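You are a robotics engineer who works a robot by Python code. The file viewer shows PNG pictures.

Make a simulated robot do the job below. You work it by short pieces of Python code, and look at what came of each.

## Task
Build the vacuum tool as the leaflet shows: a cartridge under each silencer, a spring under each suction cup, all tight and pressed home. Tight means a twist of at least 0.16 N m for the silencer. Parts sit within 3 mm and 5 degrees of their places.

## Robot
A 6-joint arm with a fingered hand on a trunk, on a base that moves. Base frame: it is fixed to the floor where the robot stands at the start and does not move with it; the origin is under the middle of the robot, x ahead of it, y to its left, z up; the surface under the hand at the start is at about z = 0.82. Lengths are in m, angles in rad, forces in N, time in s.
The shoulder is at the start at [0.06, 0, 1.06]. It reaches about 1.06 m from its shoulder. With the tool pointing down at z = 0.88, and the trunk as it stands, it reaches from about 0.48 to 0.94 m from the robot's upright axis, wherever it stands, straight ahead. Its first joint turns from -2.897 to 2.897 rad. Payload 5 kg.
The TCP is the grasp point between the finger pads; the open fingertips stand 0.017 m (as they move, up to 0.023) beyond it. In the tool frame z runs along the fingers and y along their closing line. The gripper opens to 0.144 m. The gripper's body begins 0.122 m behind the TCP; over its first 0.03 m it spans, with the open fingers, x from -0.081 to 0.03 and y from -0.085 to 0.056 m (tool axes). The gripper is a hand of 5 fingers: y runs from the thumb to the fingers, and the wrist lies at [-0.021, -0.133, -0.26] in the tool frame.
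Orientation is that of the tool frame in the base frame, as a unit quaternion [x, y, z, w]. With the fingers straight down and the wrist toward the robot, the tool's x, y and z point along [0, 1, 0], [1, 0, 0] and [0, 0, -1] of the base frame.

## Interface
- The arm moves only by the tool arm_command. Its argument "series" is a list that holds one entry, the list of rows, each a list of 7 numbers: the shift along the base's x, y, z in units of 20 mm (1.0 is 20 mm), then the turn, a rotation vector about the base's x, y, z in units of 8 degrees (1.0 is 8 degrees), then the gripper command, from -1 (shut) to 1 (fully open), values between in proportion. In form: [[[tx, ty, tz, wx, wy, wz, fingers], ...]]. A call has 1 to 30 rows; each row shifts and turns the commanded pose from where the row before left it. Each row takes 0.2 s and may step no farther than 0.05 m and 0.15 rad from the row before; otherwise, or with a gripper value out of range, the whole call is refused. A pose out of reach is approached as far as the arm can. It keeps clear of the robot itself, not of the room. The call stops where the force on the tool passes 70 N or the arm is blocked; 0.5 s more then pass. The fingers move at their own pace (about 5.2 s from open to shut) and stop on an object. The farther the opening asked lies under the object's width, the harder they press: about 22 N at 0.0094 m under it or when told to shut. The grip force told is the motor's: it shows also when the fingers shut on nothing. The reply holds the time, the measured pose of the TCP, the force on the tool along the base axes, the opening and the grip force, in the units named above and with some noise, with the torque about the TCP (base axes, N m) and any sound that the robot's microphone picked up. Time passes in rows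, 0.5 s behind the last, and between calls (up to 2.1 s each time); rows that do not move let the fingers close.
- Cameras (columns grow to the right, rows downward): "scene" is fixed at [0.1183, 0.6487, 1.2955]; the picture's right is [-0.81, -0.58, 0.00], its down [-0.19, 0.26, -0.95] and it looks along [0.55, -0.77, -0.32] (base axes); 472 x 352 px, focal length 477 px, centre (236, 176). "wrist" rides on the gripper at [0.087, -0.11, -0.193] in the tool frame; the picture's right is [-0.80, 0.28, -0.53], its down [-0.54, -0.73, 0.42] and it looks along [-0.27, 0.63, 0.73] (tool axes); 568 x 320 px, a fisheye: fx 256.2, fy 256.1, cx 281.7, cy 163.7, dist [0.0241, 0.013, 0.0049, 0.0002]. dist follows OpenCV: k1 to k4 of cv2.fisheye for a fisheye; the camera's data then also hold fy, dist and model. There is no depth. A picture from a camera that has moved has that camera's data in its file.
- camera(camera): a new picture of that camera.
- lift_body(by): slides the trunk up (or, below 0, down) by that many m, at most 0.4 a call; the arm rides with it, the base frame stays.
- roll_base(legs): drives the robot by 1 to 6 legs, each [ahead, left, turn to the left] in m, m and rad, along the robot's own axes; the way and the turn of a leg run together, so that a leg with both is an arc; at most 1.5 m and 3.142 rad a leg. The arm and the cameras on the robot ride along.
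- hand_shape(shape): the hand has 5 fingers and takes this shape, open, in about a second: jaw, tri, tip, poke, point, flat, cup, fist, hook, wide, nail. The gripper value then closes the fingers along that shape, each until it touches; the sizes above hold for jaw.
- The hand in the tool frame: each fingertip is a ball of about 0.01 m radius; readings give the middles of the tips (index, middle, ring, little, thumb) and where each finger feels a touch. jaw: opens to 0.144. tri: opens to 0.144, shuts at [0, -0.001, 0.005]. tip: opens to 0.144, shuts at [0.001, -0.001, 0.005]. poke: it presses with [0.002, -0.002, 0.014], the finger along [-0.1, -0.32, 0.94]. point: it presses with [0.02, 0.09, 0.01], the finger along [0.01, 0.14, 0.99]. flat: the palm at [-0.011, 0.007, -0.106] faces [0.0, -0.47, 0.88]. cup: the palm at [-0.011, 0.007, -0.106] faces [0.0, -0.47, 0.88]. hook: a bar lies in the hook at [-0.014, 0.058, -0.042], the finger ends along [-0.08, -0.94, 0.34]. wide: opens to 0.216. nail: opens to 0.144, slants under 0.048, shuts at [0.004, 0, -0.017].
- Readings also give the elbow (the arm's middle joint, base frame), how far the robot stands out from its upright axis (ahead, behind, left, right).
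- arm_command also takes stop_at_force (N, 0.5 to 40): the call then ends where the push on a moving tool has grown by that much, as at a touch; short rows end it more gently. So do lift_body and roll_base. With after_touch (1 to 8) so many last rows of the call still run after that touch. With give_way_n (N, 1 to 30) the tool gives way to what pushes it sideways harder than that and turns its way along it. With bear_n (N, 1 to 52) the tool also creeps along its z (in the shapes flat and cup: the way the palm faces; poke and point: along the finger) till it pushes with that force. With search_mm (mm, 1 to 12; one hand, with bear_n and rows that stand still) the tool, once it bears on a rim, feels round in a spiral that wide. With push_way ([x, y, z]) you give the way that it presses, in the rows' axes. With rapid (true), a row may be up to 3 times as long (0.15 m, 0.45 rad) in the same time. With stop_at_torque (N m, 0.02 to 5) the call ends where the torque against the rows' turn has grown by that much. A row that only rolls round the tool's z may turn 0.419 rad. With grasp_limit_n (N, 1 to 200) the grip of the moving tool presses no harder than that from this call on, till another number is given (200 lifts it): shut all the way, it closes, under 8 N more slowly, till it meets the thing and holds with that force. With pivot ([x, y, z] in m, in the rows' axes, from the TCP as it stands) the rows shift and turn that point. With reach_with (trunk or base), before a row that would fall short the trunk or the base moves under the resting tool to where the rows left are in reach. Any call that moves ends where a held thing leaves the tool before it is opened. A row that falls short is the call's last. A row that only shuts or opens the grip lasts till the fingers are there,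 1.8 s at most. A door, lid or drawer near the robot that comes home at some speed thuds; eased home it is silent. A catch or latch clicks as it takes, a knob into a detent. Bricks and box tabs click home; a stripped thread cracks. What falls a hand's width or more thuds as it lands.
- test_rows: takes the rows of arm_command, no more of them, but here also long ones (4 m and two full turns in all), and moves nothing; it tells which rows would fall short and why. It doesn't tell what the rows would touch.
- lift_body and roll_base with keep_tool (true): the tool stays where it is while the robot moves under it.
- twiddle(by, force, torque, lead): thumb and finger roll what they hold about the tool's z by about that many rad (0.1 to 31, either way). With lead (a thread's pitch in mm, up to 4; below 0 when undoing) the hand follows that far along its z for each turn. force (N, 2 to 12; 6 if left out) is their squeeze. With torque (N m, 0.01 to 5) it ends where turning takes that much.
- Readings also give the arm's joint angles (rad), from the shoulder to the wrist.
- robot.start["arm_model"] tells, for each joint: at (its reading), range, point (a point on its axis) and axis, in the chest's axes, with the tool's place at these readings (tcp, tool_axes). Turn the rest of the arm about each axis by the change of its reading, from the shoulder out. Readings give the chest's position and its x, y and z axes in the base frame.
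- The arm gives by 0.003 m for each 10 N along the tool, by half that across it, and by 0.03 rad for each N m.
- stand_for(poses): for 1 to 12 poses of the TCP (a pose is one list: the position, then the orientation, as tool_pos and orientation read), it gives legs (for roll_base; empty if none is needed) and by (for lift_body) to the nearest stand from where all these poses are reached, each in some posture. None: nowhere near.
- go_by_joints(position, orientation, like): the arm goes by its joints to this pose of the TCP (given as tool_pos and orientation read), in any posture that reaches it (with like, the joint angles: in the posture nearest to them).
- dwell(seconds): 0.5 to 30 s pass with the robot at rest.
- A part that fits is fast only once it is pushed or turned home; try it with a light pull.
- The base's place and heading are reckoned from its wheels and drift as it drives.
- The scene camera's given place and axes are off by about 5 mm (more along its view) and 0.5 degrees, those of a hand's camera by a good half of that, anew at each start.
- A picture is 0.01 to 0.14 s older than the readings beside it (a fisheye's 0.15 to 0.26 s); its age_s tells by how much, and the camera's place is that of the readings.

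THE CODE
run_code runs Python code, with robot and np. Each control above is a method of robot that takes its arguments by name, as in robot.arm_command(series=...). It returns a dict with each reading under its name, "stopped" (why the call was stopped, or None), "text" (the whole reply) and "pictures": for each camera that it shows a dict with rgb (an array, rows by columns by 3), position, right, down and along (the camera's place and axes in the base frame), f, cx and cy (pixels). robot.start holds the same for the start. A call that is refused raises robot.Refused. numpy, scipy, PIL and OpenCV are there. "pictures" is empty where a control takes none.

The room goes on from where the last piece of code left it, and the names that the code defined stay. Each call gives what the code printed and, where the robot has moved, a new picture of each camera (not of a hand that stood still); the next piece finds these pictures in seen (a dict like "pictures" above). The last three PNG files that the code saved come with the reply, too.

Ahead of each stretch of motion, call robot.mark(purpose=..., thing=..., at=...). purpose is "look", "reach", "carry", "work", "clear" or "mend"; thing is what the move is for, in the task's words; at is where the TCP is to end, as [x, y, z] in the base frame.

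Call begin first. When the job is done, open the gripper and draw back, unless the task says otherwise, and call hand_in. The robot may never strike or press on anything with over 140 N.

Request:
begin()

```text
The code runs in /workdir/runs/start0.
time_s: 0.0
tool_pos: [0.4376, -0.2731, 1.1793]
orientation: [0.707, 0.707, 0.0, 0.0]
wrist_force: [0.0, -1.1, -0.7]
moment: [0.01, 0.0, 0.02]
width: 0.1438
finger_force: 0.1
shape: jaw
fingertips: [[0.0093, 0.0809, 0.0051], [-0.016, 0.0822, 0.0059], [-0.0396, 0.0826, 0.0001], [-0.0616, 0.0803, -0.026], [0.0002, -0.083, 0.0033]]
joint angles: [0.88, -0.192, 0.0, 1.798, 0.152, 1.354, -1.388]
elbow: [0.0406, 0.0232, 1.4157]
trunk travel left (down, up): [-0.469, 0.121]
robot x, y, heading: [-0.0023, 0.0012, 0.005]
stands out: [0.545, 0.319, 0.319, 0.362]
chest position: [0.0006, 0.0007, 1.0607]
chest axes: [[1.0, 0.0, -0.0003], [0.0, 1.0, 0.0002], [0.0003, -0.0002, 1.0]]
at 0 s; pictures: scene, wrist
```

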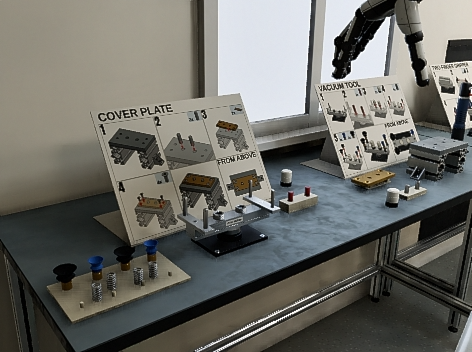

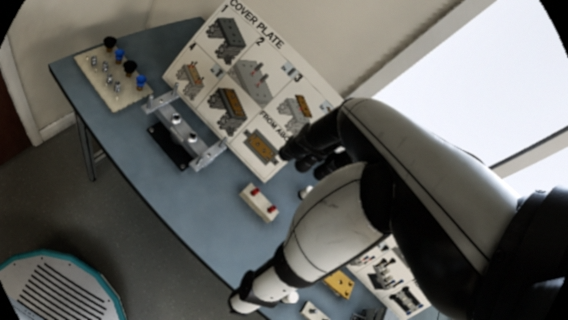

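```python
from PIL import Image
import cv2, json
print({k:(v if k not in('pictures','text') else '') for k,v in robot.start.items()})
P=robot.start['pictures']
for k,p in P.items():
    print(k,{a:b for a,b in p.items() if a!='rgb'})
def save(p,name,box=None,s=3):
    im=Image.fromarray(p['rgb'] if isinstance(p,dict) else p)
    if box: im=im.crop(box)
    im=im.resize((int(im.width*s),int(im.height*s)),Image.LANCZOS); im.save(name)
save(P['scene'],'a.png',None,3)
save(P['scene'],'b.png',(305,65,435,190),8)
save(P['wrist'],'c.png',None,2.5)
```

```text
{'stopped': None, 'text': '', 'time_s': 0.0, 'tool_pos': [0.4376, -0.2731, 1.1793], 'orientation': [0.707, 0.707, 0.0, 0.0], 'wrist_force': [0.0, -1.1, -0.7], 'moment': [0.01, 0.0, 0.02], 'width': 0.1438, 'finger_force': 0.1, 'shape': 'jaw', 'fingertips': [[0.0093, 0.0809, 0.0051], [-0.016, 0.0822, 0.0059], [-0.0396, 0.0826, 0.0001], [-0.0616, 0.0803, -0.026], [0.0002, -0.083, 0.0033]], 'joint angles': [0.88, -0.192, 0.0, 1.798, 0.152, 1.354, -1.388], 'elbow': [0.0406, 0.0232, 1.4157], 'trunk travel left (down, up)': [-0.469, 0.121], 'robot x, y, heading': [-0.0023, 0.0012, 0.005], 'stands out': [0.545, 0.319, 0.319, 0.362], 'chest position': [0.0006, 0.0007, 1.0607], 'chest axes': [[1.0, 0.0, -0.0003], [0.0, 1.0, 0.0002], [0.0003, -0.0002, 1.0]], 'pictures': '', 'arm_model': {'at': [0.87895, -0.19268, 0.0, 1.79717, 0.15132, 1.3549, -1.38701], 'range': [[-2.86234, 2.86234], [-1.46608, 2.05949], [0.0, 0.0], [0.03491, 2.56563], [-2.86234, 2.86234], [-2.86234, 2.86234], [-3.00197, 3.00197]], 'point': [[0.0598, 0.0002, -0.1714], [0.0597, 0.0002, 0.0003], [0.0467, 0.0159, 0.1044], [0.0409, 0.0228, 0.3549], [0.1255, -0.0792, 0.3897], [0.3034, -0.2939, 0.3803], [0.3455, -0.2939, 0.3245]], 'axis': [[0.0003, -0.0002, -1.0], [0.7701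, 0.6379, 0.0001], [0.0, 0.0, 0.0], [0.7701, 0.6379, 0.0001], [0.6376, -0.7697, -0.0334], [0.9809, 0.1578, 0.1138], [0.6025, -0.0001, -0.7981]], 'slides': [False, False, False, False, False, False, False], 'tcp': [0.4369, -0.2726, 0.1203], 'tool_axes': [[0.0004, 1.0, 0.0002], [1.0, -0.0004, 0.0009], [0.0009, 0.0002, -1.0]]}}
scene {'position': array([0.1183, 0.6487, 1.2955]), 'right': array([-0.8143, -0.5804,  0.    ]), 'down': array([-0.1876,  0.2632, -0.9463]), 'along': array([ 0.5492, -0.7707, -0.3232]), 'f': 477.3, 'cx': 236.0, 'cy': 176.0, 'age_s': 0.077}
wrist {'position': array([ 0.3285, -0.1866,  1.3728]), 'right': array([ 0.2837, -0.7976,  0.5324]), 'down': array([-0.7261, -0.5413, -0.424 ]), 'along': array([ 0.6264, -0.2663, -0.7327]), 'f': 256.2, 'cx': 281.7, 'cy': 163.7, 'fy': 256.1, 'dist': array([0.0241, 0.013 , 0.0049, 0.0002]), 'model': 'fisheye', 'age_s': 0.175}
at 0 s; pictures: a.png, b.png, c.png
```

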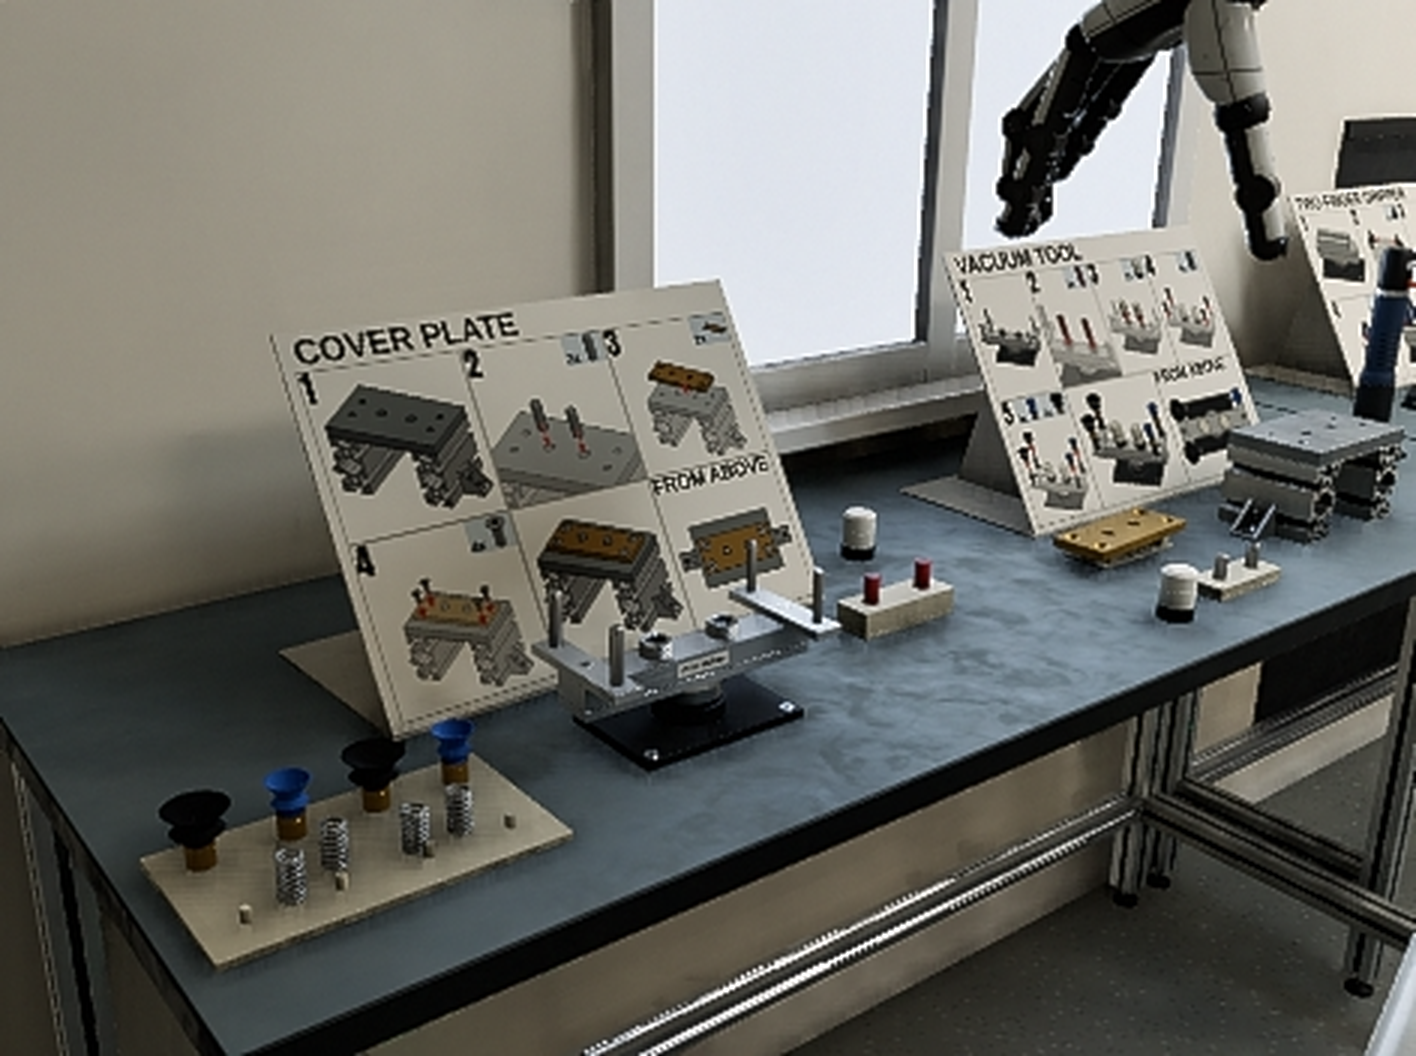

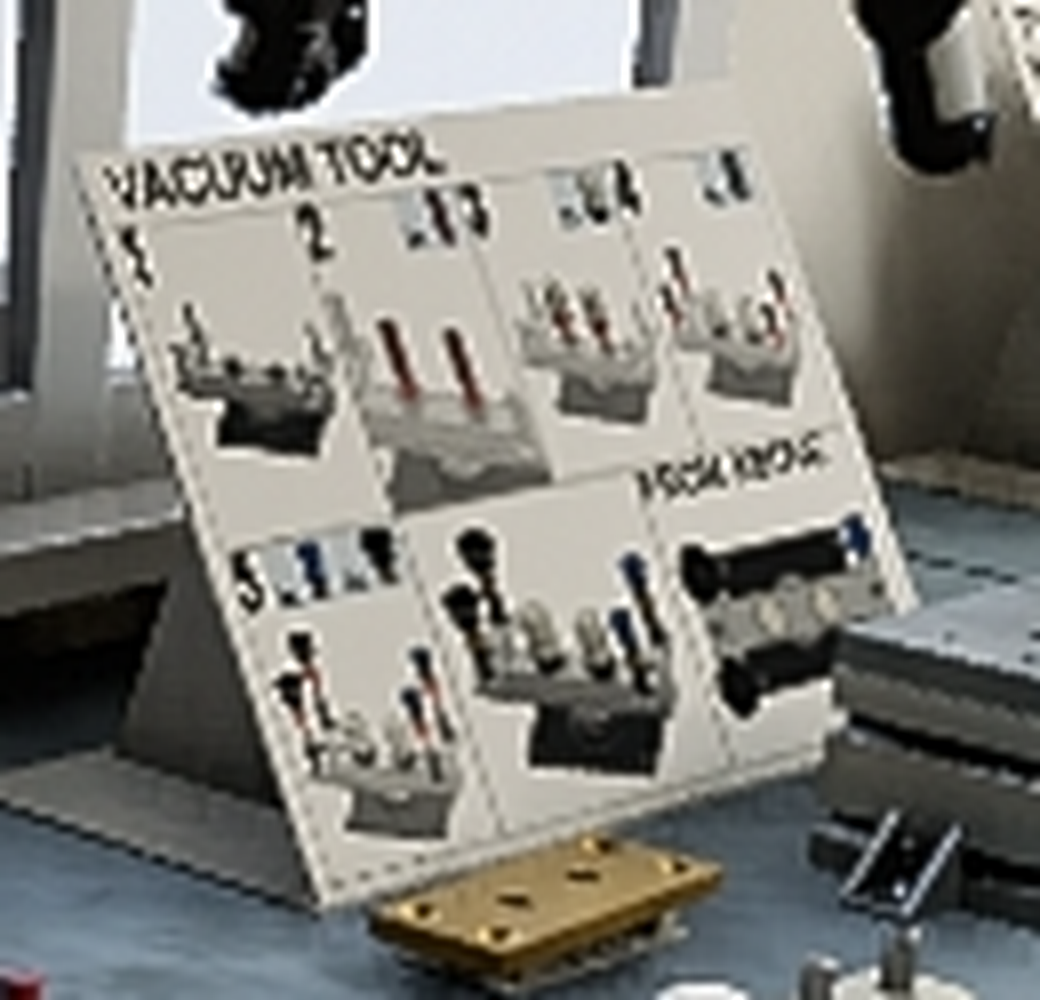

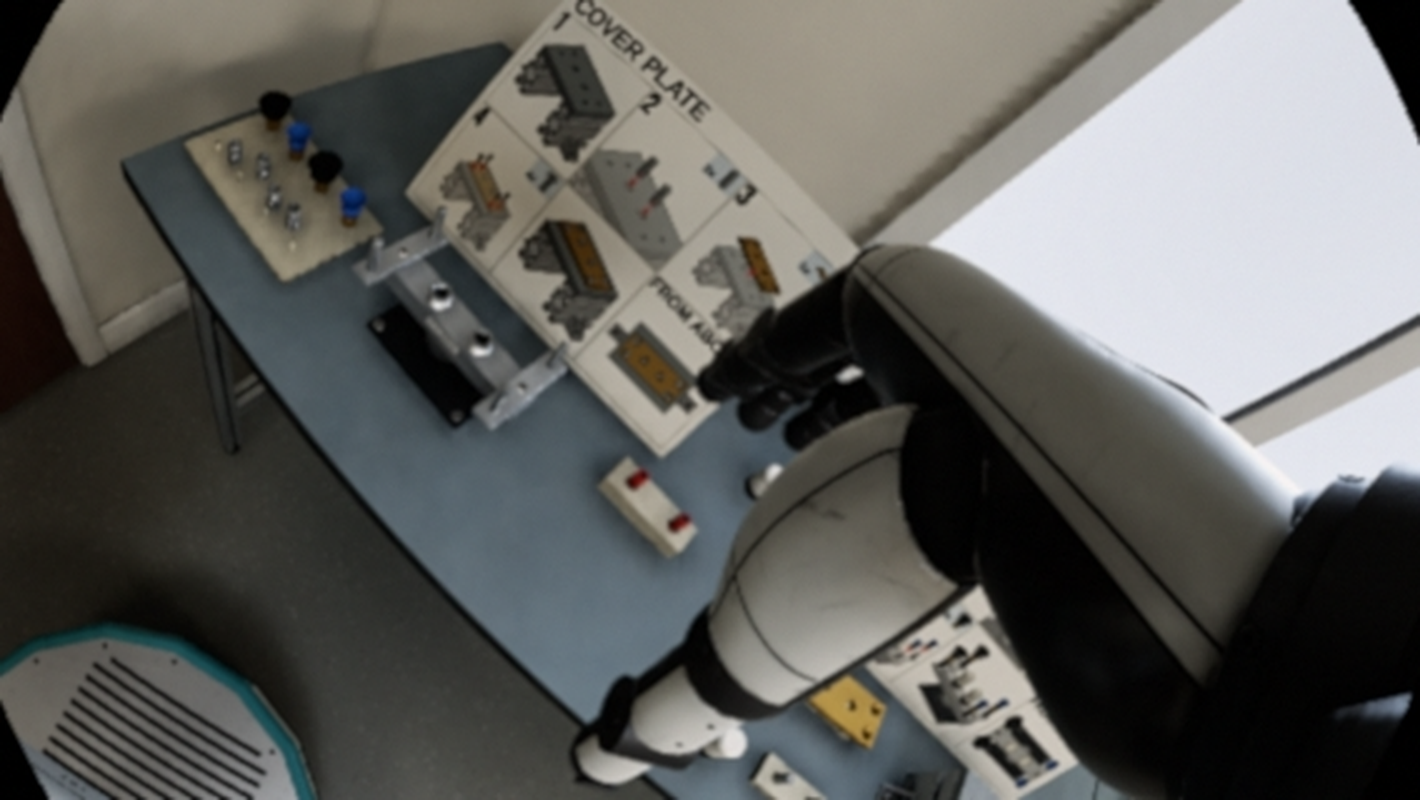

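```python
from scipy.spatial.transform import Rotation as Rot
def avg(cam,n=8):
    ps=[robot.camera(camera=cam)['pictures'][cam] for i in range(n)]
    p=dict(ps[-1]); p['f32']=np.mean([q['rgb'].astype(np.float32) for q in ps],0)
    p['rgb']=p['f32'].round().astype(np.uint8)
    for k in('position','right','down','along'): p[k]=np.mean([q[k] for q in ps],0)
    return p
def ray(p,u,v):
    if p.get('model')=='fisheye':
        x=(u-p['cx'])/p['f']; y=(v-p['cy'])/p['fy']; td=np.hypot(x,y); t=td; k=p['dist']
        for i in range(20):
            t=td/(1+k[0]*t**2+k[1]*t**4+k[2]*t**6+k[3]*t**8)
        d=np.array([x/max(td,1e-9)*np.sin(t),y/max(td,1e-9)*np.sin(t),np.cos(t)])
    else:
        d=np.array([(u-p['cx'])/p['f'],(v-p['cy'])/p['f'],1.])
    d=d[0]*p['right']+d[1]*p['down']+d[2]*p['along']
    return d/np.linalg.norm(d)
def proj(p,X):
    X=np.asarray(X,float); D=X-p['position']
    x=D@p['right'];y=D@p['down'];z=D@p['along']
    if p.get('model')=='fisheye':
        r=np.hypot(x,y);t=np.arctan2(r,z);k=p['dist'];td=t*(1+k[0]*t**2+k[1]*t**4+k[2]*t**6+k[3]*t**8)
        return np.stack([p['cx']+p['f']*td*x/r,p['cy']+p['fy']*td*y/r],-1)
    return np.stack([p['cx']+p['f']*x/z,p['cy']+p['f']*y/z],-1)
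def onz(p,u,v,z):
    d=ray(p,u,v); return p['position']+d*(z-p['position'][2])/d[2]
def tri(obs):
    A=np.zeros((3,3));b=np.zeros(3)
    for p,u,v in obs:
        d=ray(p,u,v);M=np.eye(3)-np.outer(d,d);A+=M;b+=M@p['position']
    X=np.linalg.solve(A,b)
    return X,[np.round(proj(p,X)-[u,v],1) for p,u,v in obs]
from PIL import ImageDraw
def zoom(p,name,box,s=8,pts=None,grid=10,gamma=1.0):
    a=p['f32'] if 'f32' in p else p['rgb'].astype(np.float32)
    a=(255*(a/255)**gamma).clip(0,255).astype(np.uint8)
    im=Image.fromarray(a).crop(box); im=im.resize((im.width*s,im.height*s),Image.BICUBIC)
    d=ImageDraw.Draw(im)
    if grid:
        for u in range((box[0]//grid+1)*grid,box[2],grid):
            x=(u-box[0]+.5)*s; d.line([x,0,x,8],fill=(255,255,0)); d.text((x+2,8),str(u),fill=(255,255,0))
        for v in range((box[1]//grid+1)*grid,box[3],grid):
            y=(v-box[1]+.5)*s; d.line([0,y,8,y],fill=(255,255,0)); d.text((10,y-4),str(v),fill=(255,255,0))
        for u in range((box[0]//grid+1)*grid,box[2],grid):
            for v in range((box[1]//grid+1)*grid,box[3],grid):
                x=(u-box[0]+.5)*s;y=(v-box[1]+.5)*s; d.point([x,y],fill=(255,255,0))
    if pts is not None:
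        for u,v in pts:
            x=(u-box[0]+.5)*s;y=(v-box[1]+.5)*s; d.ellipse([x-1.5,y-1.5,x+1.5,y+1.5],fill=(255,0,255))
    im.save(name)
np.set_printoptions(precision=4,suppress=True,linewidth=150)
S0=avg('scene',16);W0=avg('wrist',16)
zoom(S0,'a.png',(165,160,325,265),8)
zoom(S0,'b.png',(40,230,200,330),8)
zoom(W0,'c.png',(60,25,330,235),5)
```

```text
at 0 s; pictures: a.png, b.png, c.png
```

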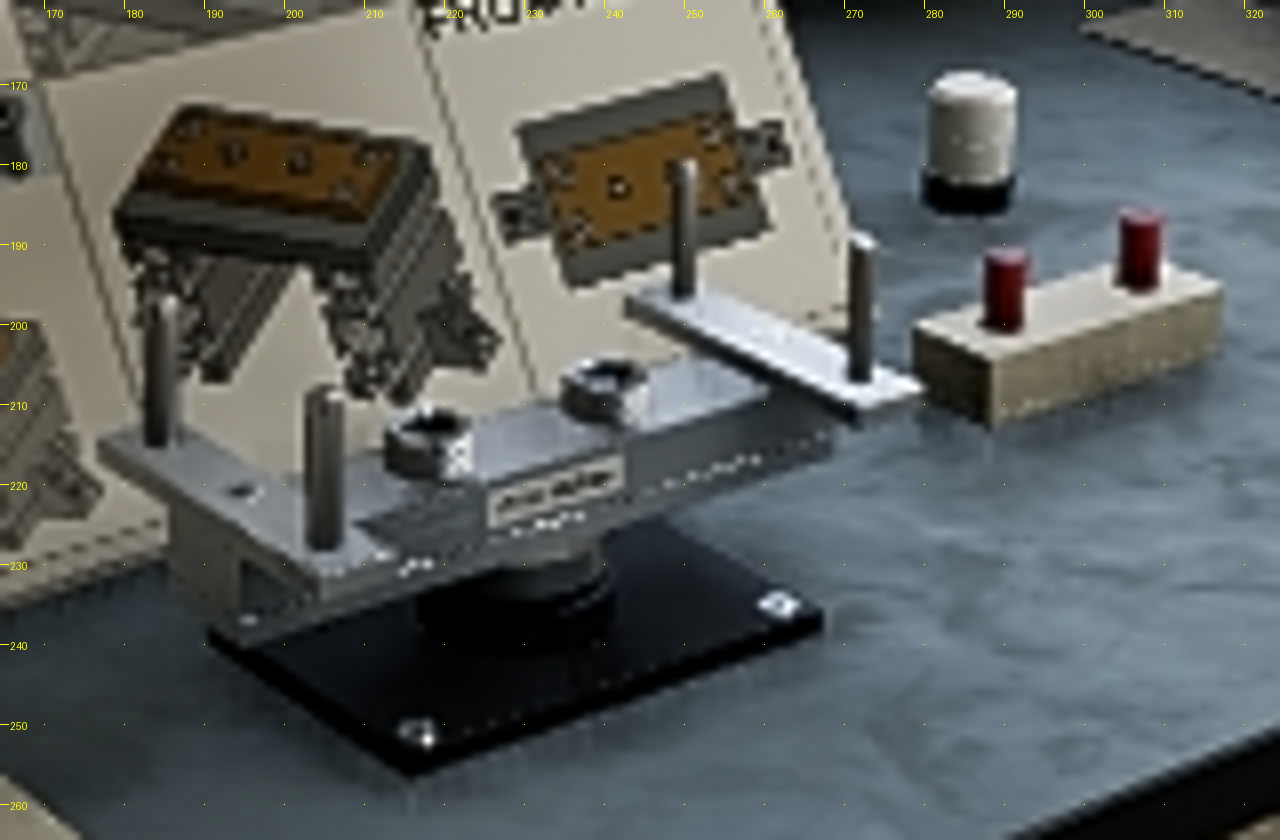

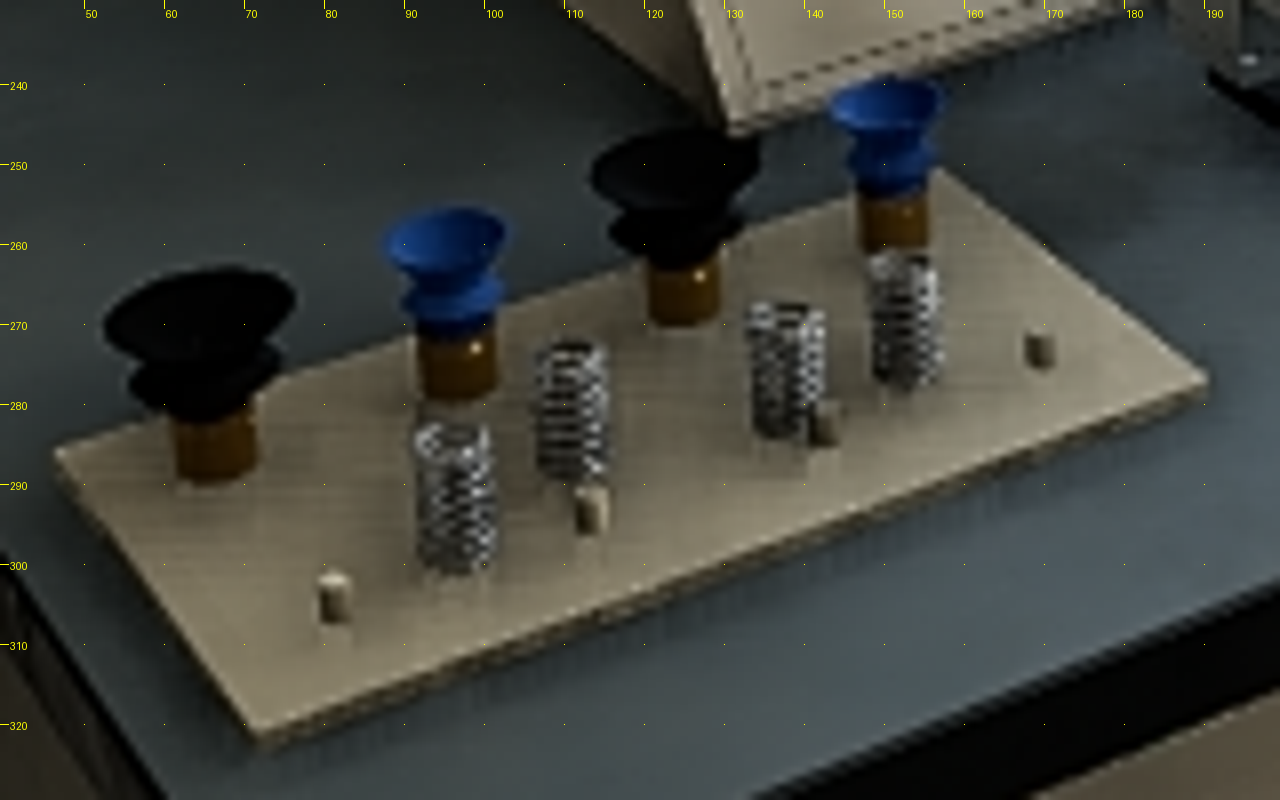

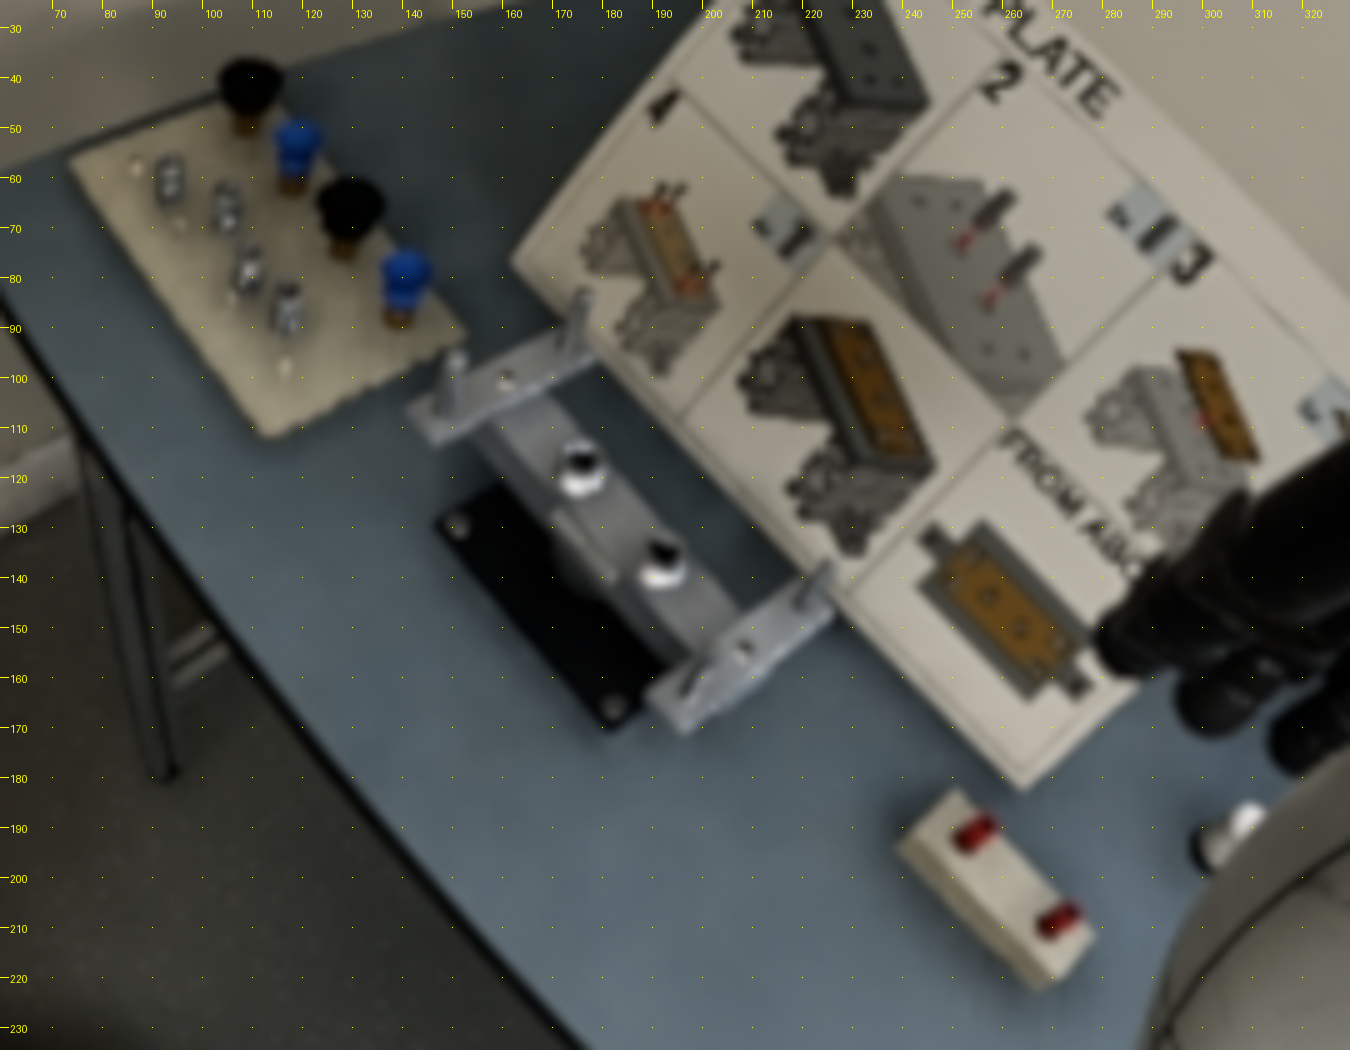

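```python
pairs={
'portL':((218,212.3),(176,116.7)),'portR':((240.3,206),(192.3,135.3)),
'postLF':((205.3,208.5),(151,95.5)),'postLB':((184.7,196.7),(176.5,83.7)),
'postRF':((272.3,189.2),(200.5,155.5)),'postRB':((250,179.8),(225.5,137.5)),
'postLFb':((205,227.5),(148.3,107)),'postLBb':((184,214.7),(173,94)),
'postRFb':((271.8,206.3),(196,163.5)),'postRBb':((249.8,196),(220,146)),
'holeL':((194.7,220.7),(161,100.7)),
'scrL':((216.6,251),(151.2,129.7)),'scrR':((261.7,235),(182.2,165.7)),
'c1':((290.2,191.5),(257,189.3)),'c2':((307.2,186.5),(273.5,207.3)),
'sil1':((286,170.3),(309.5,188.3)),'sil2':((393,190),(293.5,297.5)),
'cupK1':((64.5,268.5),(109.7,40.5)),'cupB1':((95,259),(119.3,51)),'cupK2':((124,250),(129.7,65)),'cupB2':((150.5,242),(140.8,78)),
'bdFL':((71.8,321.3),(73,56.7)),'bdFR':((190.5,276.5),(113.3,112.5)),'bdBR':((157,250.5),(153,91)),
'peg1':((81.2,302),(87,57.8)),'peg4':((169.5,271),(116.7,97.7)),
'leafBL':((130.5,246),(161.5,76.5)),'leafBR':((272,203),(264,183)),
's1':((96,284),(94,57.5)),'s2':((111,273.7),(105.3,63)),'s3':((137.7,268.5),(110,75.5)),'s4':((152.7,262),(117.5,83)),
}
G={}
for k,(a,b) in pairs.items():
    X,r=tri([(S0,*a),(W0,*b)]);G[k]=X;print(k,X,r)
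src=np.float32([[314,83.5],[397,75],[424,155],[345,178.5]]);dst=np.float32([[0,0],[1200,0],[1200,850],[0,850]])
H=cv2.getPerspectiveTransform(src,dst)
Image.fromarray(cv2.warpPerspective(S0['f32'],H,(1200,850),flags=cv2.INTER_CUBIC).clip(0,255).astype(np.uint8)).save('a.png')
zoom(W0,'b.png',(270,220,450,320),7)
zoom(S0,'c.png',(340,130,472,220),8)
```

```text
portL [ 0.6807 -0.0819  0.8971] [array([1.8, 1.5]), array([ 0.7, -2. ])]
portR [ 0.6631 -0.1381  0.897 ] [array([1.7, 1.3]), array([ 0.7, -2. ])]
postLF [ 0.6622 -0.0166  0.9331] [array([1.5, 1.3]), array([ 0.6, -1.7])]
postLB [ 0.7325 -0.0379  0.9335] [array([1.9, 1.9]), array([ 0.8, -2.3])]
postRF [ 0.6075 -0.179   0.9354] [array([2. , 1.3]), array([ 0.8, -2.4])]
postRB [ 0.6812 -0.2026  0.9347] [array([1.8, 1.4]), array([ 0.8, -2.2])]
postLFb [ 0.6629 -0.0162  0.8921] [array([1.8, 1.5]), array([ 0.7, -1.9])]
postLBb [ 0.7355 -0.0372  0.8928] [array([2. , 1.9]), array([ 0.8, -2.2])]
postRFb [ 0.6086 -0.1799  0.8957] [array([1.8, 1.1]), array([ 0.6, -2. ])]
postRBb [ 0.6825 -0.204   0.895 ] [array([1.6, 1.2]), array([ 0.6, -1.9])]
holeL [ 0.6982 -0.0275  0.8927] [array([2. , 1.8]), array([ 0.8, -2.2])]
scrL [ 0.6541 -0.0414  0.8324] [array([1.9, 1.4]), array([ 0.6, -1.9])]
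scrR [ 0.6179 -0.1549  0.8346] [array([1.6, 0.9]), array([ 0.5, -1.6])]
c1 [ 0.649  -0.3327  0.8748] [array([1.2, 0.7]), array([ 0.4, -1.4])]
c2 [ 0.6302 -0.3878  0.8756] [array([1.3, 0.7]), array([ 0.4, -1.5])]
sil1 [ 0.739  -0.4678  0.877 ] [array([0.9, 0.6]), array([ 0.3, -1. ])]
sil2 [ 0.4516 -0.5139  0.8678] [array([1.2, 0.2]), array([ 0.1, -1.2])]
cupK1 [0.7859 0.2213 0.8689] [array([2.3, 2.5]), array([ 0.7, -2. ])]
cupB1 [0.7701 0.1693 0.8708] [array([1.6, 1.7]), array([ 0.5, -1.5])]
cupK2 [0.753  0.1145 0.8699] [array([2.1, 2.1]), array([ 0.7, -2. ])]
cupB2 [0.7364 0.0623 0.8709] [array([1.7, 1.6]), array([ 0.6, -1.7])]
bdFL [0.6982 0.2766 0.8304] [array([2.3, 2.1]), array([ 0.6, -1.7])]
bdFR [0.6348 0.0627 0.8299] [array([2.2, 1.6]), array([ 0.7, -2. ])]
bdBR [0.755  0.028  0.8319] [array([1.8, 1.6]), array([ 0.6, -1.7])]
peg1 [0.719  0.2406 0.837 ] [array([2.9, 2.7]), array([ 0.8, -2.3])]
peg4 [0.6692 0.0819 0.8386] [array([2.1, 1.7]), array([ 0.7, -2. ])]
leafBL [0.8161 0.044  0.8302] [array([1.8, 1.7]), array([ 0.6, -1.7])]
leafBR [ 0.7157 -0.3603  0.8184] [array([1.6, 1. ]), array([ 0.5, -1.7])]
s1 [0.7165 0.2106 0.8578] [array([2.4, 2.3]), array([ 0.7, -2. ])]
s2 [0.7223 0.1735 0.8582] [array([2.2, 2.1]), array([ 0.7, -1.9])]
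s3 [0.6982 0.1331 0.8581] [array([2. , 1.8]), array([ 0.6, -1.8])]
s4 [0.6922 0.1013 0.8589] [array([2. , 1.7]), array([ 0.6, -1.9])]
at 0 s; pictures: a.png, b.png, c.png
```

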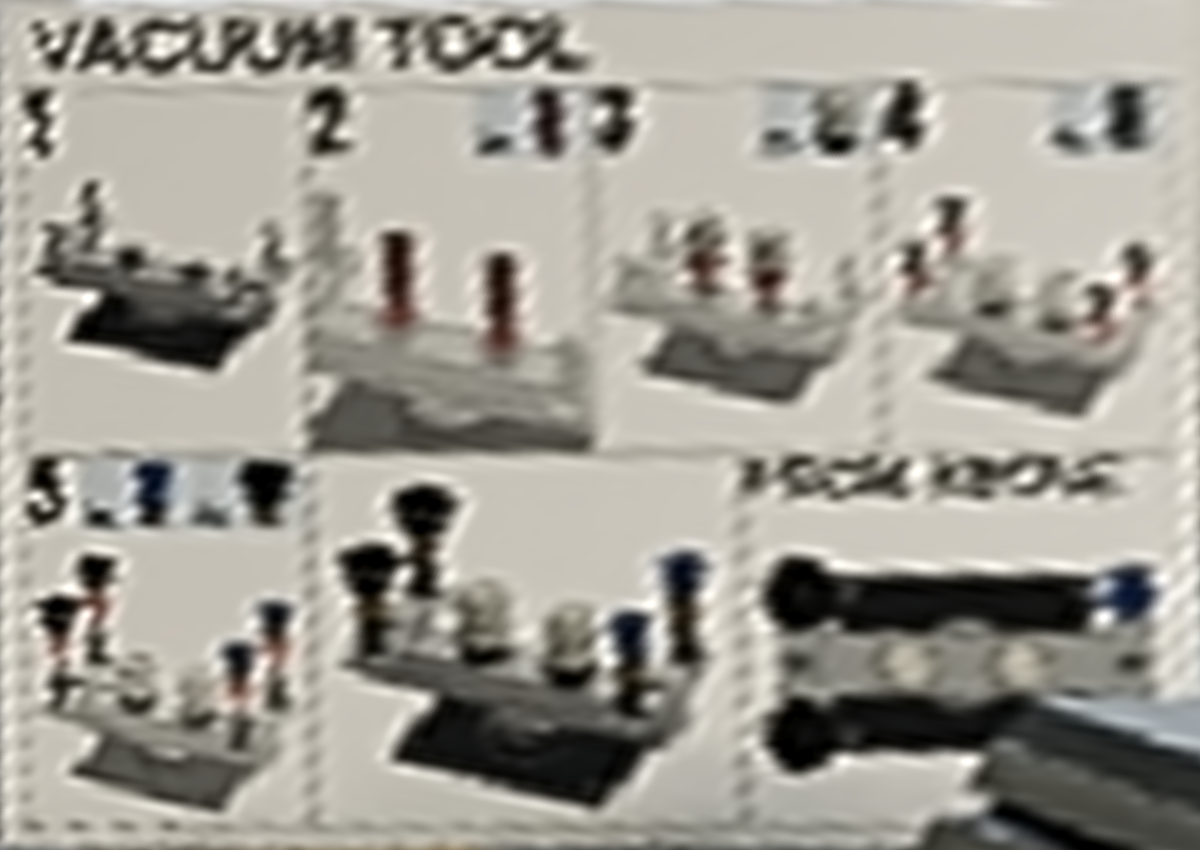

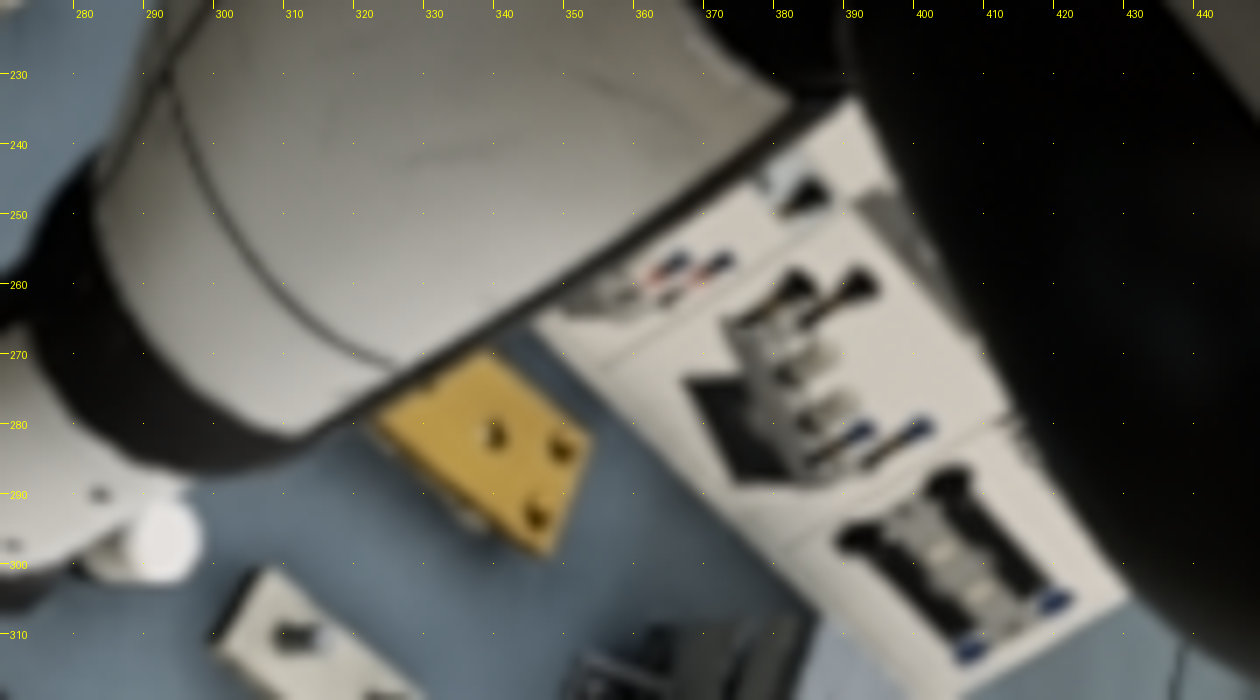

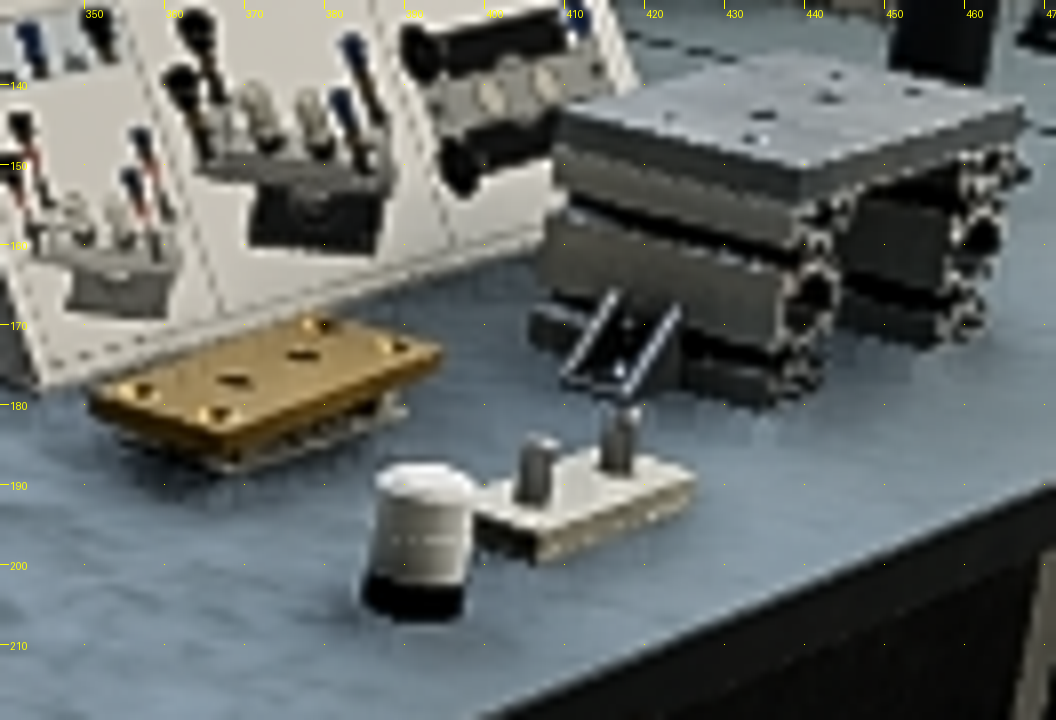

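```python
R0=np.array([[0,1,0],[1,0,0],[0,0,-1.]]).T
def Ryaw(deg): return Rot.from_euler('z',deg,degrees=True)*Rot.from_matrix(R0)
last=robot.start
def show(r,keys=('time_s','stopped','tool_pos','orientation','wrist_force','moment','width','finger_force')):
    print({k:r.get(k) for k in keys})
def gv(w): return float(np.clip(2*w/0.144-1,-1,1))
poses=[list(G[k]+[0,0,dz])+list(Ryaw(-17.7).as_quat()) for k,dz in(('c1',0),('c2',0),('sil1',-.01),('sil2',-.01),('portL',.05),('cupK1',-.03),('s4',0),('postLB',.08),('postRF',.02))]
print(robot.stand_for(poses=[[float(x) for x in p] for p in poses])['text'])
robot.mark(purpose='reach',thing='cartridge',at=[0.649,-0.333,0.872])
last=robot.hand_shape(shape='tip');print(last['text'])
```

```text
legs: [[0.075, -0.075, 0.0]]
by: 0.0
time_s: 0.9
tool_pos: [0.4375, -0.2731, 1.1796]
orientation: [0.708, 0.706, 0.0, 0.0]
wrist_force: [-0.7, -0.9, 0.1]
moment: [0.0, 0.0, 0.01]
width: 0.14
finger_force: 0.0
shape: tip
fingertips: [[0.0009, 0.0759, 0.0061], [-0.0126, -0.0049, -0.0611], [-0.0357, -0.0098, -0.0759], [-0.0521, -0.0133, -0.0785], [0.0002, -0.083, 0.0033]]
joint angles: [0.88, -0.194, 0.0, 1.798, 0.152, 1.353, -1.386]
elbow: [0.0406, 0.0232, 1.4157]
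trunk travel left (down, up): [-0.469, 0.121]
robot x, y, heading: [-0.0023, 0.0012, 0.005]
stands out: [0.527, 0.319, 0.319, 0.362]
chest position: [0.0005, 0.0007, 1.0607]
chest axes: [[1.0, 0.0, -0.0002], [0.0, 1.0, 0.0002], [0.0002, -0.0002, 1.0]]
at 1 s; pictures: scene, wrist
```

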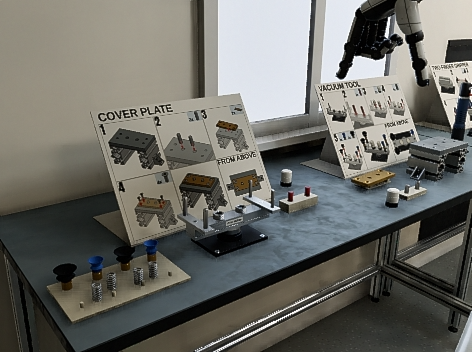

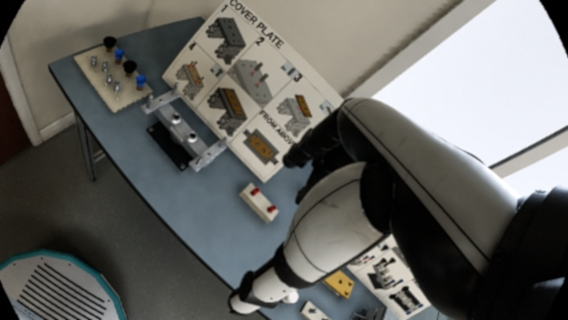

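```python
def cur():
    return np.array(last['tool_pos']),Rot.from_quat(last['orientation'])
def testpose(X,R):
    p,Rc=cur()
    row=list((np.array(X)-p)/0.02)+list((R*Rc.inv()).as_rotvec()/np.radians(8))+[0]
    return robot.test_rows(series=[[[float(x) for x in row]]])
for k,dz in(('c1',0),('c2',0),('sil1',-.015),('sil1',.06),('sil2',-.01),('portL',.05),('cupK1',-.035),('cupK1',.06),('s1',-.01),('postLB',.08),('postRF',.02)):
    for yaw in(-35,-17.7,0,15):
        r=robot.stand_for(poses=[[float(x) for x in list(G[k]+[0,0,dz])+list(Ryaw(yaw).as_quat())]])
        print(k,dz,yaw,r['text'].replace('\n',' '),'|',testpose(G[k]+[0,0,dz],Ryaw(yaw))['text'][:200].replace('\n',' '))
```

```text
5, 0.0]] by: 0.0 | every row is in reach fingertips at the last pose, as now bent (base frame): [[0.815, -0.466, 0.857], [0.734, -0.481, 0.924], [0.729, -0.504, 0.939], [0.726, -0.52, 0.942], [0.656, -0.468, 0.86]]
sil1 -0.015 15 legs: [[0.075, -0.15, 0.0]] by: 0.0 | every row is in reach fingertips at the last pose, as now bent (base frame): [[0.812, -0.447, 0.857], [0.737, -0.481, 0.924], [0.738, -0.505, 0.939], [0.74, -0.521, 0.942], [0.659, -0.489, 0.86]]
sil1 0.06 -35 legs: [[0.075, -0.075, 0.0]] by: 0.0 | every row is in reach fingertips at the last pose, as now bent (base frame): [[0.802, -0.51, 0.932], [0.727, -0.475, 0.999], [0.71, -0.491, 1.014], [0.698, -0.503, 1.017], [0.671, -0.42, 0.935]]
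sil1 0.06 -17.7 legs: [[0.075, -0.075, 0.0]] by: 0.0 | every row is in reach fingertips at the last pose, as now bent (base frame): [[0.811, -0.49, 0.932], [0.73, -0.478, 0.999], [0.718, -0.499, 1.014], [0.711, -0.513, 1.017], [0.66, -0.443, 0.935]]
sil1 0.06 0 legs: [[0.15, -0.075, 0.0]] by: 0.0 | every row is in reach fingertips at the last pose, as now bent (base frame): [[0.815, -0.466, 0.932], [0.734, -0.481, 0.999], [0.729, -0.504, 1.014], [0.726, -0.52, 1.017], [0.656, -0.468, 0.935]]
sil1 0.06 15 legs: [[0.15, -0.075, 0.0]] by: 0.0 | would fall short: row 1 (row 1: the arm is stretched; short by 0.009 m and 0.0 rad; the last pose is in reach with the trunk moved by 0.05 m; with reach_with the robot looks for a place from which the
sil2 -0.01 -35 legs: [] by: 0.0 | every row is in reach fingertips at the last pose, as now bent (base frame): [[0.514, -0.556, 0.852], [0.44, -0.521, 0.919], [0.422, -0.537, 0.934], [0.411, -0.549, 0.937], [0.383, -0.466, 0.855]]
sil2 -0.01 -17.7 legs: [] by: 0.0 | every row is in reach fingertips at the last pose, as now bent (base frame): [[0.524, -0.536, 0.852], [0.443, -0.525, 0.919], [0.431, -0.545, 0.934], [0.423, -0.559, 0.937], [0.372, -0.489, 0.855]]
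sil2 -0.01 0 legs: [] by: 0.0 | every row is in reach fingertips at the last pose, as now bent (base frame): [[0.527, -0.512, 0.852], [0.446, -0.527, 0.919], [0.441, -0.55, 0.934], [0.438, -0.566, 0.937], [0.368, -0.514, 0.855]]
sil2 -0.01 15 legs: [[0.075, 0.0, 0.0]] by: 0.0 | every row is in reach fingertips at the last pose, as now bent (base frame): [[0.524, -0.493, 0.852], [0.45, -0.528, 0.919], [0.451, -0.551, 0.934], [0.452, -0.567, 0.937], [0.371, -0.535, 0.855]]
portL 0.05 -35 legs: [] by: 0.0 | every row is in reach fingertips at the last pose, as now bent (base frame): [[0.743, -0.124, 0.942], [0.669, -0.089, 1.009], [0.652, -0.105, 1.024], [0.64, -0.117, 1.027], [0.612, -0.034, 0.945]]
portL 0.05 -17.7 legs: [] by: 0.0 | every row is in reach fingertips at the last pose, as now bent (base frame): [[0.753, -0.104, 0.942], [0.672, -0.093, 1.009], [0.66, -0.113, 1.024], [0.652, -0.127, 1.027], [0.601, -0.057, 0.945]]
portL 0.05 0 legs: [] by: 0.0 | every row is in reach fingertips at the last pose, as now bent (base frame): [[0.756, -0.08, 0.942], [0.675, -0.095, 1.009], [0.67, -0.118, 1.024], [0.668, -0.134, 1.027], [0.597, -0.082, 0.945]]
portL 0.05 15 legs: [] by: 0.0 | every row is in reach fingertips at the last pose, as now bent (base frame): [[0.754, -0.061, 0.942], [0.679, -0.096, 1.009], [0.68, -0.119, 1.024], [0.681, -0.135, 1.027], [0.6, -0.103, 0.945]]
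cupK1 -0.035 -35 legs: [[0.075, 0.0, 0.0]] by: 0.0 | every row is in reach fingertips at the last pose, as now bent (base frame): [[0.849, 0.179, 0.829], [0.774, 0.214, 0.895], [0.757, 0.198, 0.91], [0.745, 0.186, 0.913], [0.718, 0.269, 0.831]]
cupK1 -0.035 -17.7 legs: [[0.075, 0.0, 0.0]] by: 0.0 | every row is in reach fingertips at the last pose, as now bent (base frame): [[0.858, 0.2, 0.829], [0.777, 0.211, 0.895], [0.765, 0.19, 0.91], [0.757, 0.176, 0.913], [0.706, 0.247, 0.831]]
cupK1 -0.035 0 legs: [[0.075, 0.0, 0.0]] by: 0.0 | every row is in reach fingertips at the last pose, as now bent (base frame): [[0.862, 0.223, 0.829], [0.781, 0.209, 0.895], [0.776, 0.185, 0.91], [0.773, 0.169, 0.913], [0.703, 0.221, 0.831]]
cupK1 -0.035 15 legs: [[0.0, 0.075, 0.0]] by: 0.0 | every row is in reach fingertips at the last pose, as now bent (base frame): [[0.859, 0.242, 0.829], [0.784, 0.208, 0.895], [0.785, 0.184, 0.91], [0.787, 0.168, 0.913], [0.706, 0.2, 0.831]]
cupK1 0.06 -35 legs: [[0.075, 0.0, 0.0]] by: 0.0 | every row is in reach fingertips at the last pose, as now bent (base frame): [[0.849, 0.179, 0.924], [0.774, 0.214, 0.99], [0.757, 0.198, 1.005], [0.745, 0.186, 1.008], [0.718, 0.269, 0.926]]
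cupK1 0.06 -17.7 legs: [[0.075, 0.0, 0.0]] by: 0.0 | every row is in reach fingertips at the last pose, as now bent (base frame): [[0.858, 0.2, 0.924], [0.777, 0.211, 0.99], [0.765, 0.19, 1.005], [0.757, 0.176, 1.008], [0.706, 0.247, 0.926]]
cupK1 0.06 0 legs: [[0.075, 0.0, 0.0]] by: 0.0 | every row is in reach fingertips at the last pose, as now bent (base frame): [[0.862, 0.223, 0.924], [0.781, 0.209, 0.99], [0.776, 0.185, 1.005], [0.773, 0.169, 1.008], [0.703, 0.221, 0.926]]
cupK1 0.06 15 legs: [[0.075, 0.0, 0.0]] by: 0.0 | every row is in reach fingertips at the last pose, as now bent (base frame): [[0.859, 0.242, 0.924], [0.784, 0.208, 0.99], [0.785, 0.184, 1.005], [0.787, 0.168, 1.008], [0.706, 0.2, 0.926]]
s1 -0.01 -35 legs: [] by: 0.0 | every row is in reach fingertips at the last pose, as now bent (base frame): [[0.779, 0.168, 0.842], [0.705, 0.203, 0.909], [0.687, 0.187, 0.924], [0.676, 0.176, 0.927], [0.648, 0.258, 0.845]]
s1 -0.01 -17.7 legs: [] by: 0.0 | every row is in reach fingertips at the last pose, as now bent (base frame): [[0.789, 0.189, 0.842], [0.707, 0.2, 0.909], [0.696, 0.18, 0.924], [0.688, 0.165, 0.927], [0.637, 0.236, 0.845]]
s1 -0.01 0 legs: [] by: 0.0 | every row is in reach fingertips at the last pose, as now bent (base frame): [[0.792, 0.212, 0.842], [0.711, 0.198, 0.909], [0.706, 0.175, 0.924], [0.703, 0.159, 0.927], [0.633, 0.211, 0.845]]
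s1 -0.01 15 legs: [] by: 0.0 | every row is in reach fingertips at the last pose, as now bent (base frame): [[0.789, 0.232, 0.842], [0.715, 0.197, 0.909], [0.716, 0.173, 0.924], [0.717, 0.157, 0.927], [0.636, 0.189, 0.845]]
postLB 0.08 -35 legs: [] by: 0.0 | every row is in reach fingertips at the last pose, as now bent (base frame): [[0.795, -0.08, 1.008], [0.721, -0.045, 1.075], [0.703, -0.061, 1.09], [0.692, -0.073, 1.093], [0.664, 0.01, 1.011]]
postLB 0.08 -17.7 legs: [] by: 0.0 | every row is in reach fingertips at the last pose, as now bent (base frame): [[0.805, -0.06, 1.008], [0.723, -0.049, 1.075], [0.712, -0.069, 1.09], [0.704, -0.083, 1.093], [0.653, -0.013, 1.011]]
postLB 0.08 0 legs: [] by: 0.0 | every row is in reach fingertips at the last pose, as now bent (base frame): [[0.808, -0.036, 1.008], [0.727, -0.051, 1.075], [0.722, -0.074, 1.09], [0.719, -0.09, 1.093], [0.649, -0.038, 1.011]]
postLB 0.08 15 legs: [] by: 0.0 | every row is in reach fingertips at the last pose, as now bent (base frame): [[0.805, -0.017, 1.008], [0.731, -0.052, 1.075], [0.732, -0.075, 1.09], [0.733, -0.091, 1.093], [0.652, -0.059, 1.011]]
postRF 0.02 -35 legs: [] by: 0.0 | every row is in reach fingertips at the last pose, as now bent (base frame): [[0.67, -0.221, 0.95], [0.596, -0.187, 1.017], [0.578, -0.203, 1.032], [0.567, -0.214, 1.035], [0.539, -0.131, 0.953]]
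postRF 0.02 -17.7 legs: [] by: 0.0 | every row is in reach fingertips at the last pose, as now bent (base frame): [[0.68, -0.201, 0.95], [0.598, -0.19, 1.017], [0.587, -0.21, 1.032], [0.579, -0.224, 1.035], [0.528, -0.154, 0.953]]
postRF 0.02 0 legs: [] by: 0.0 | every row is in reach fingertips at the last pose, as now bent (base frame): [[0.683, -0.178, 0.95], [0.602, -0.192, 1.017], [0.597, -0.215, 1.032], [0.594, -0.231, 1.035], [0.524, -0.179, 0.953]]
postRF 0.02 15 legs: [] by: 0.0 | every row is in reach fingertips at the last pose, as now bent (base frame): [[0.68, -0.158, 0.95], [0.606, -0.193, 1.017], [0.607, -0.216, 1.032], [0.608, -0.232, 1.035], [0.527, -0.2, 0.953]]
at 1 s; pictures: scene, wrist
```

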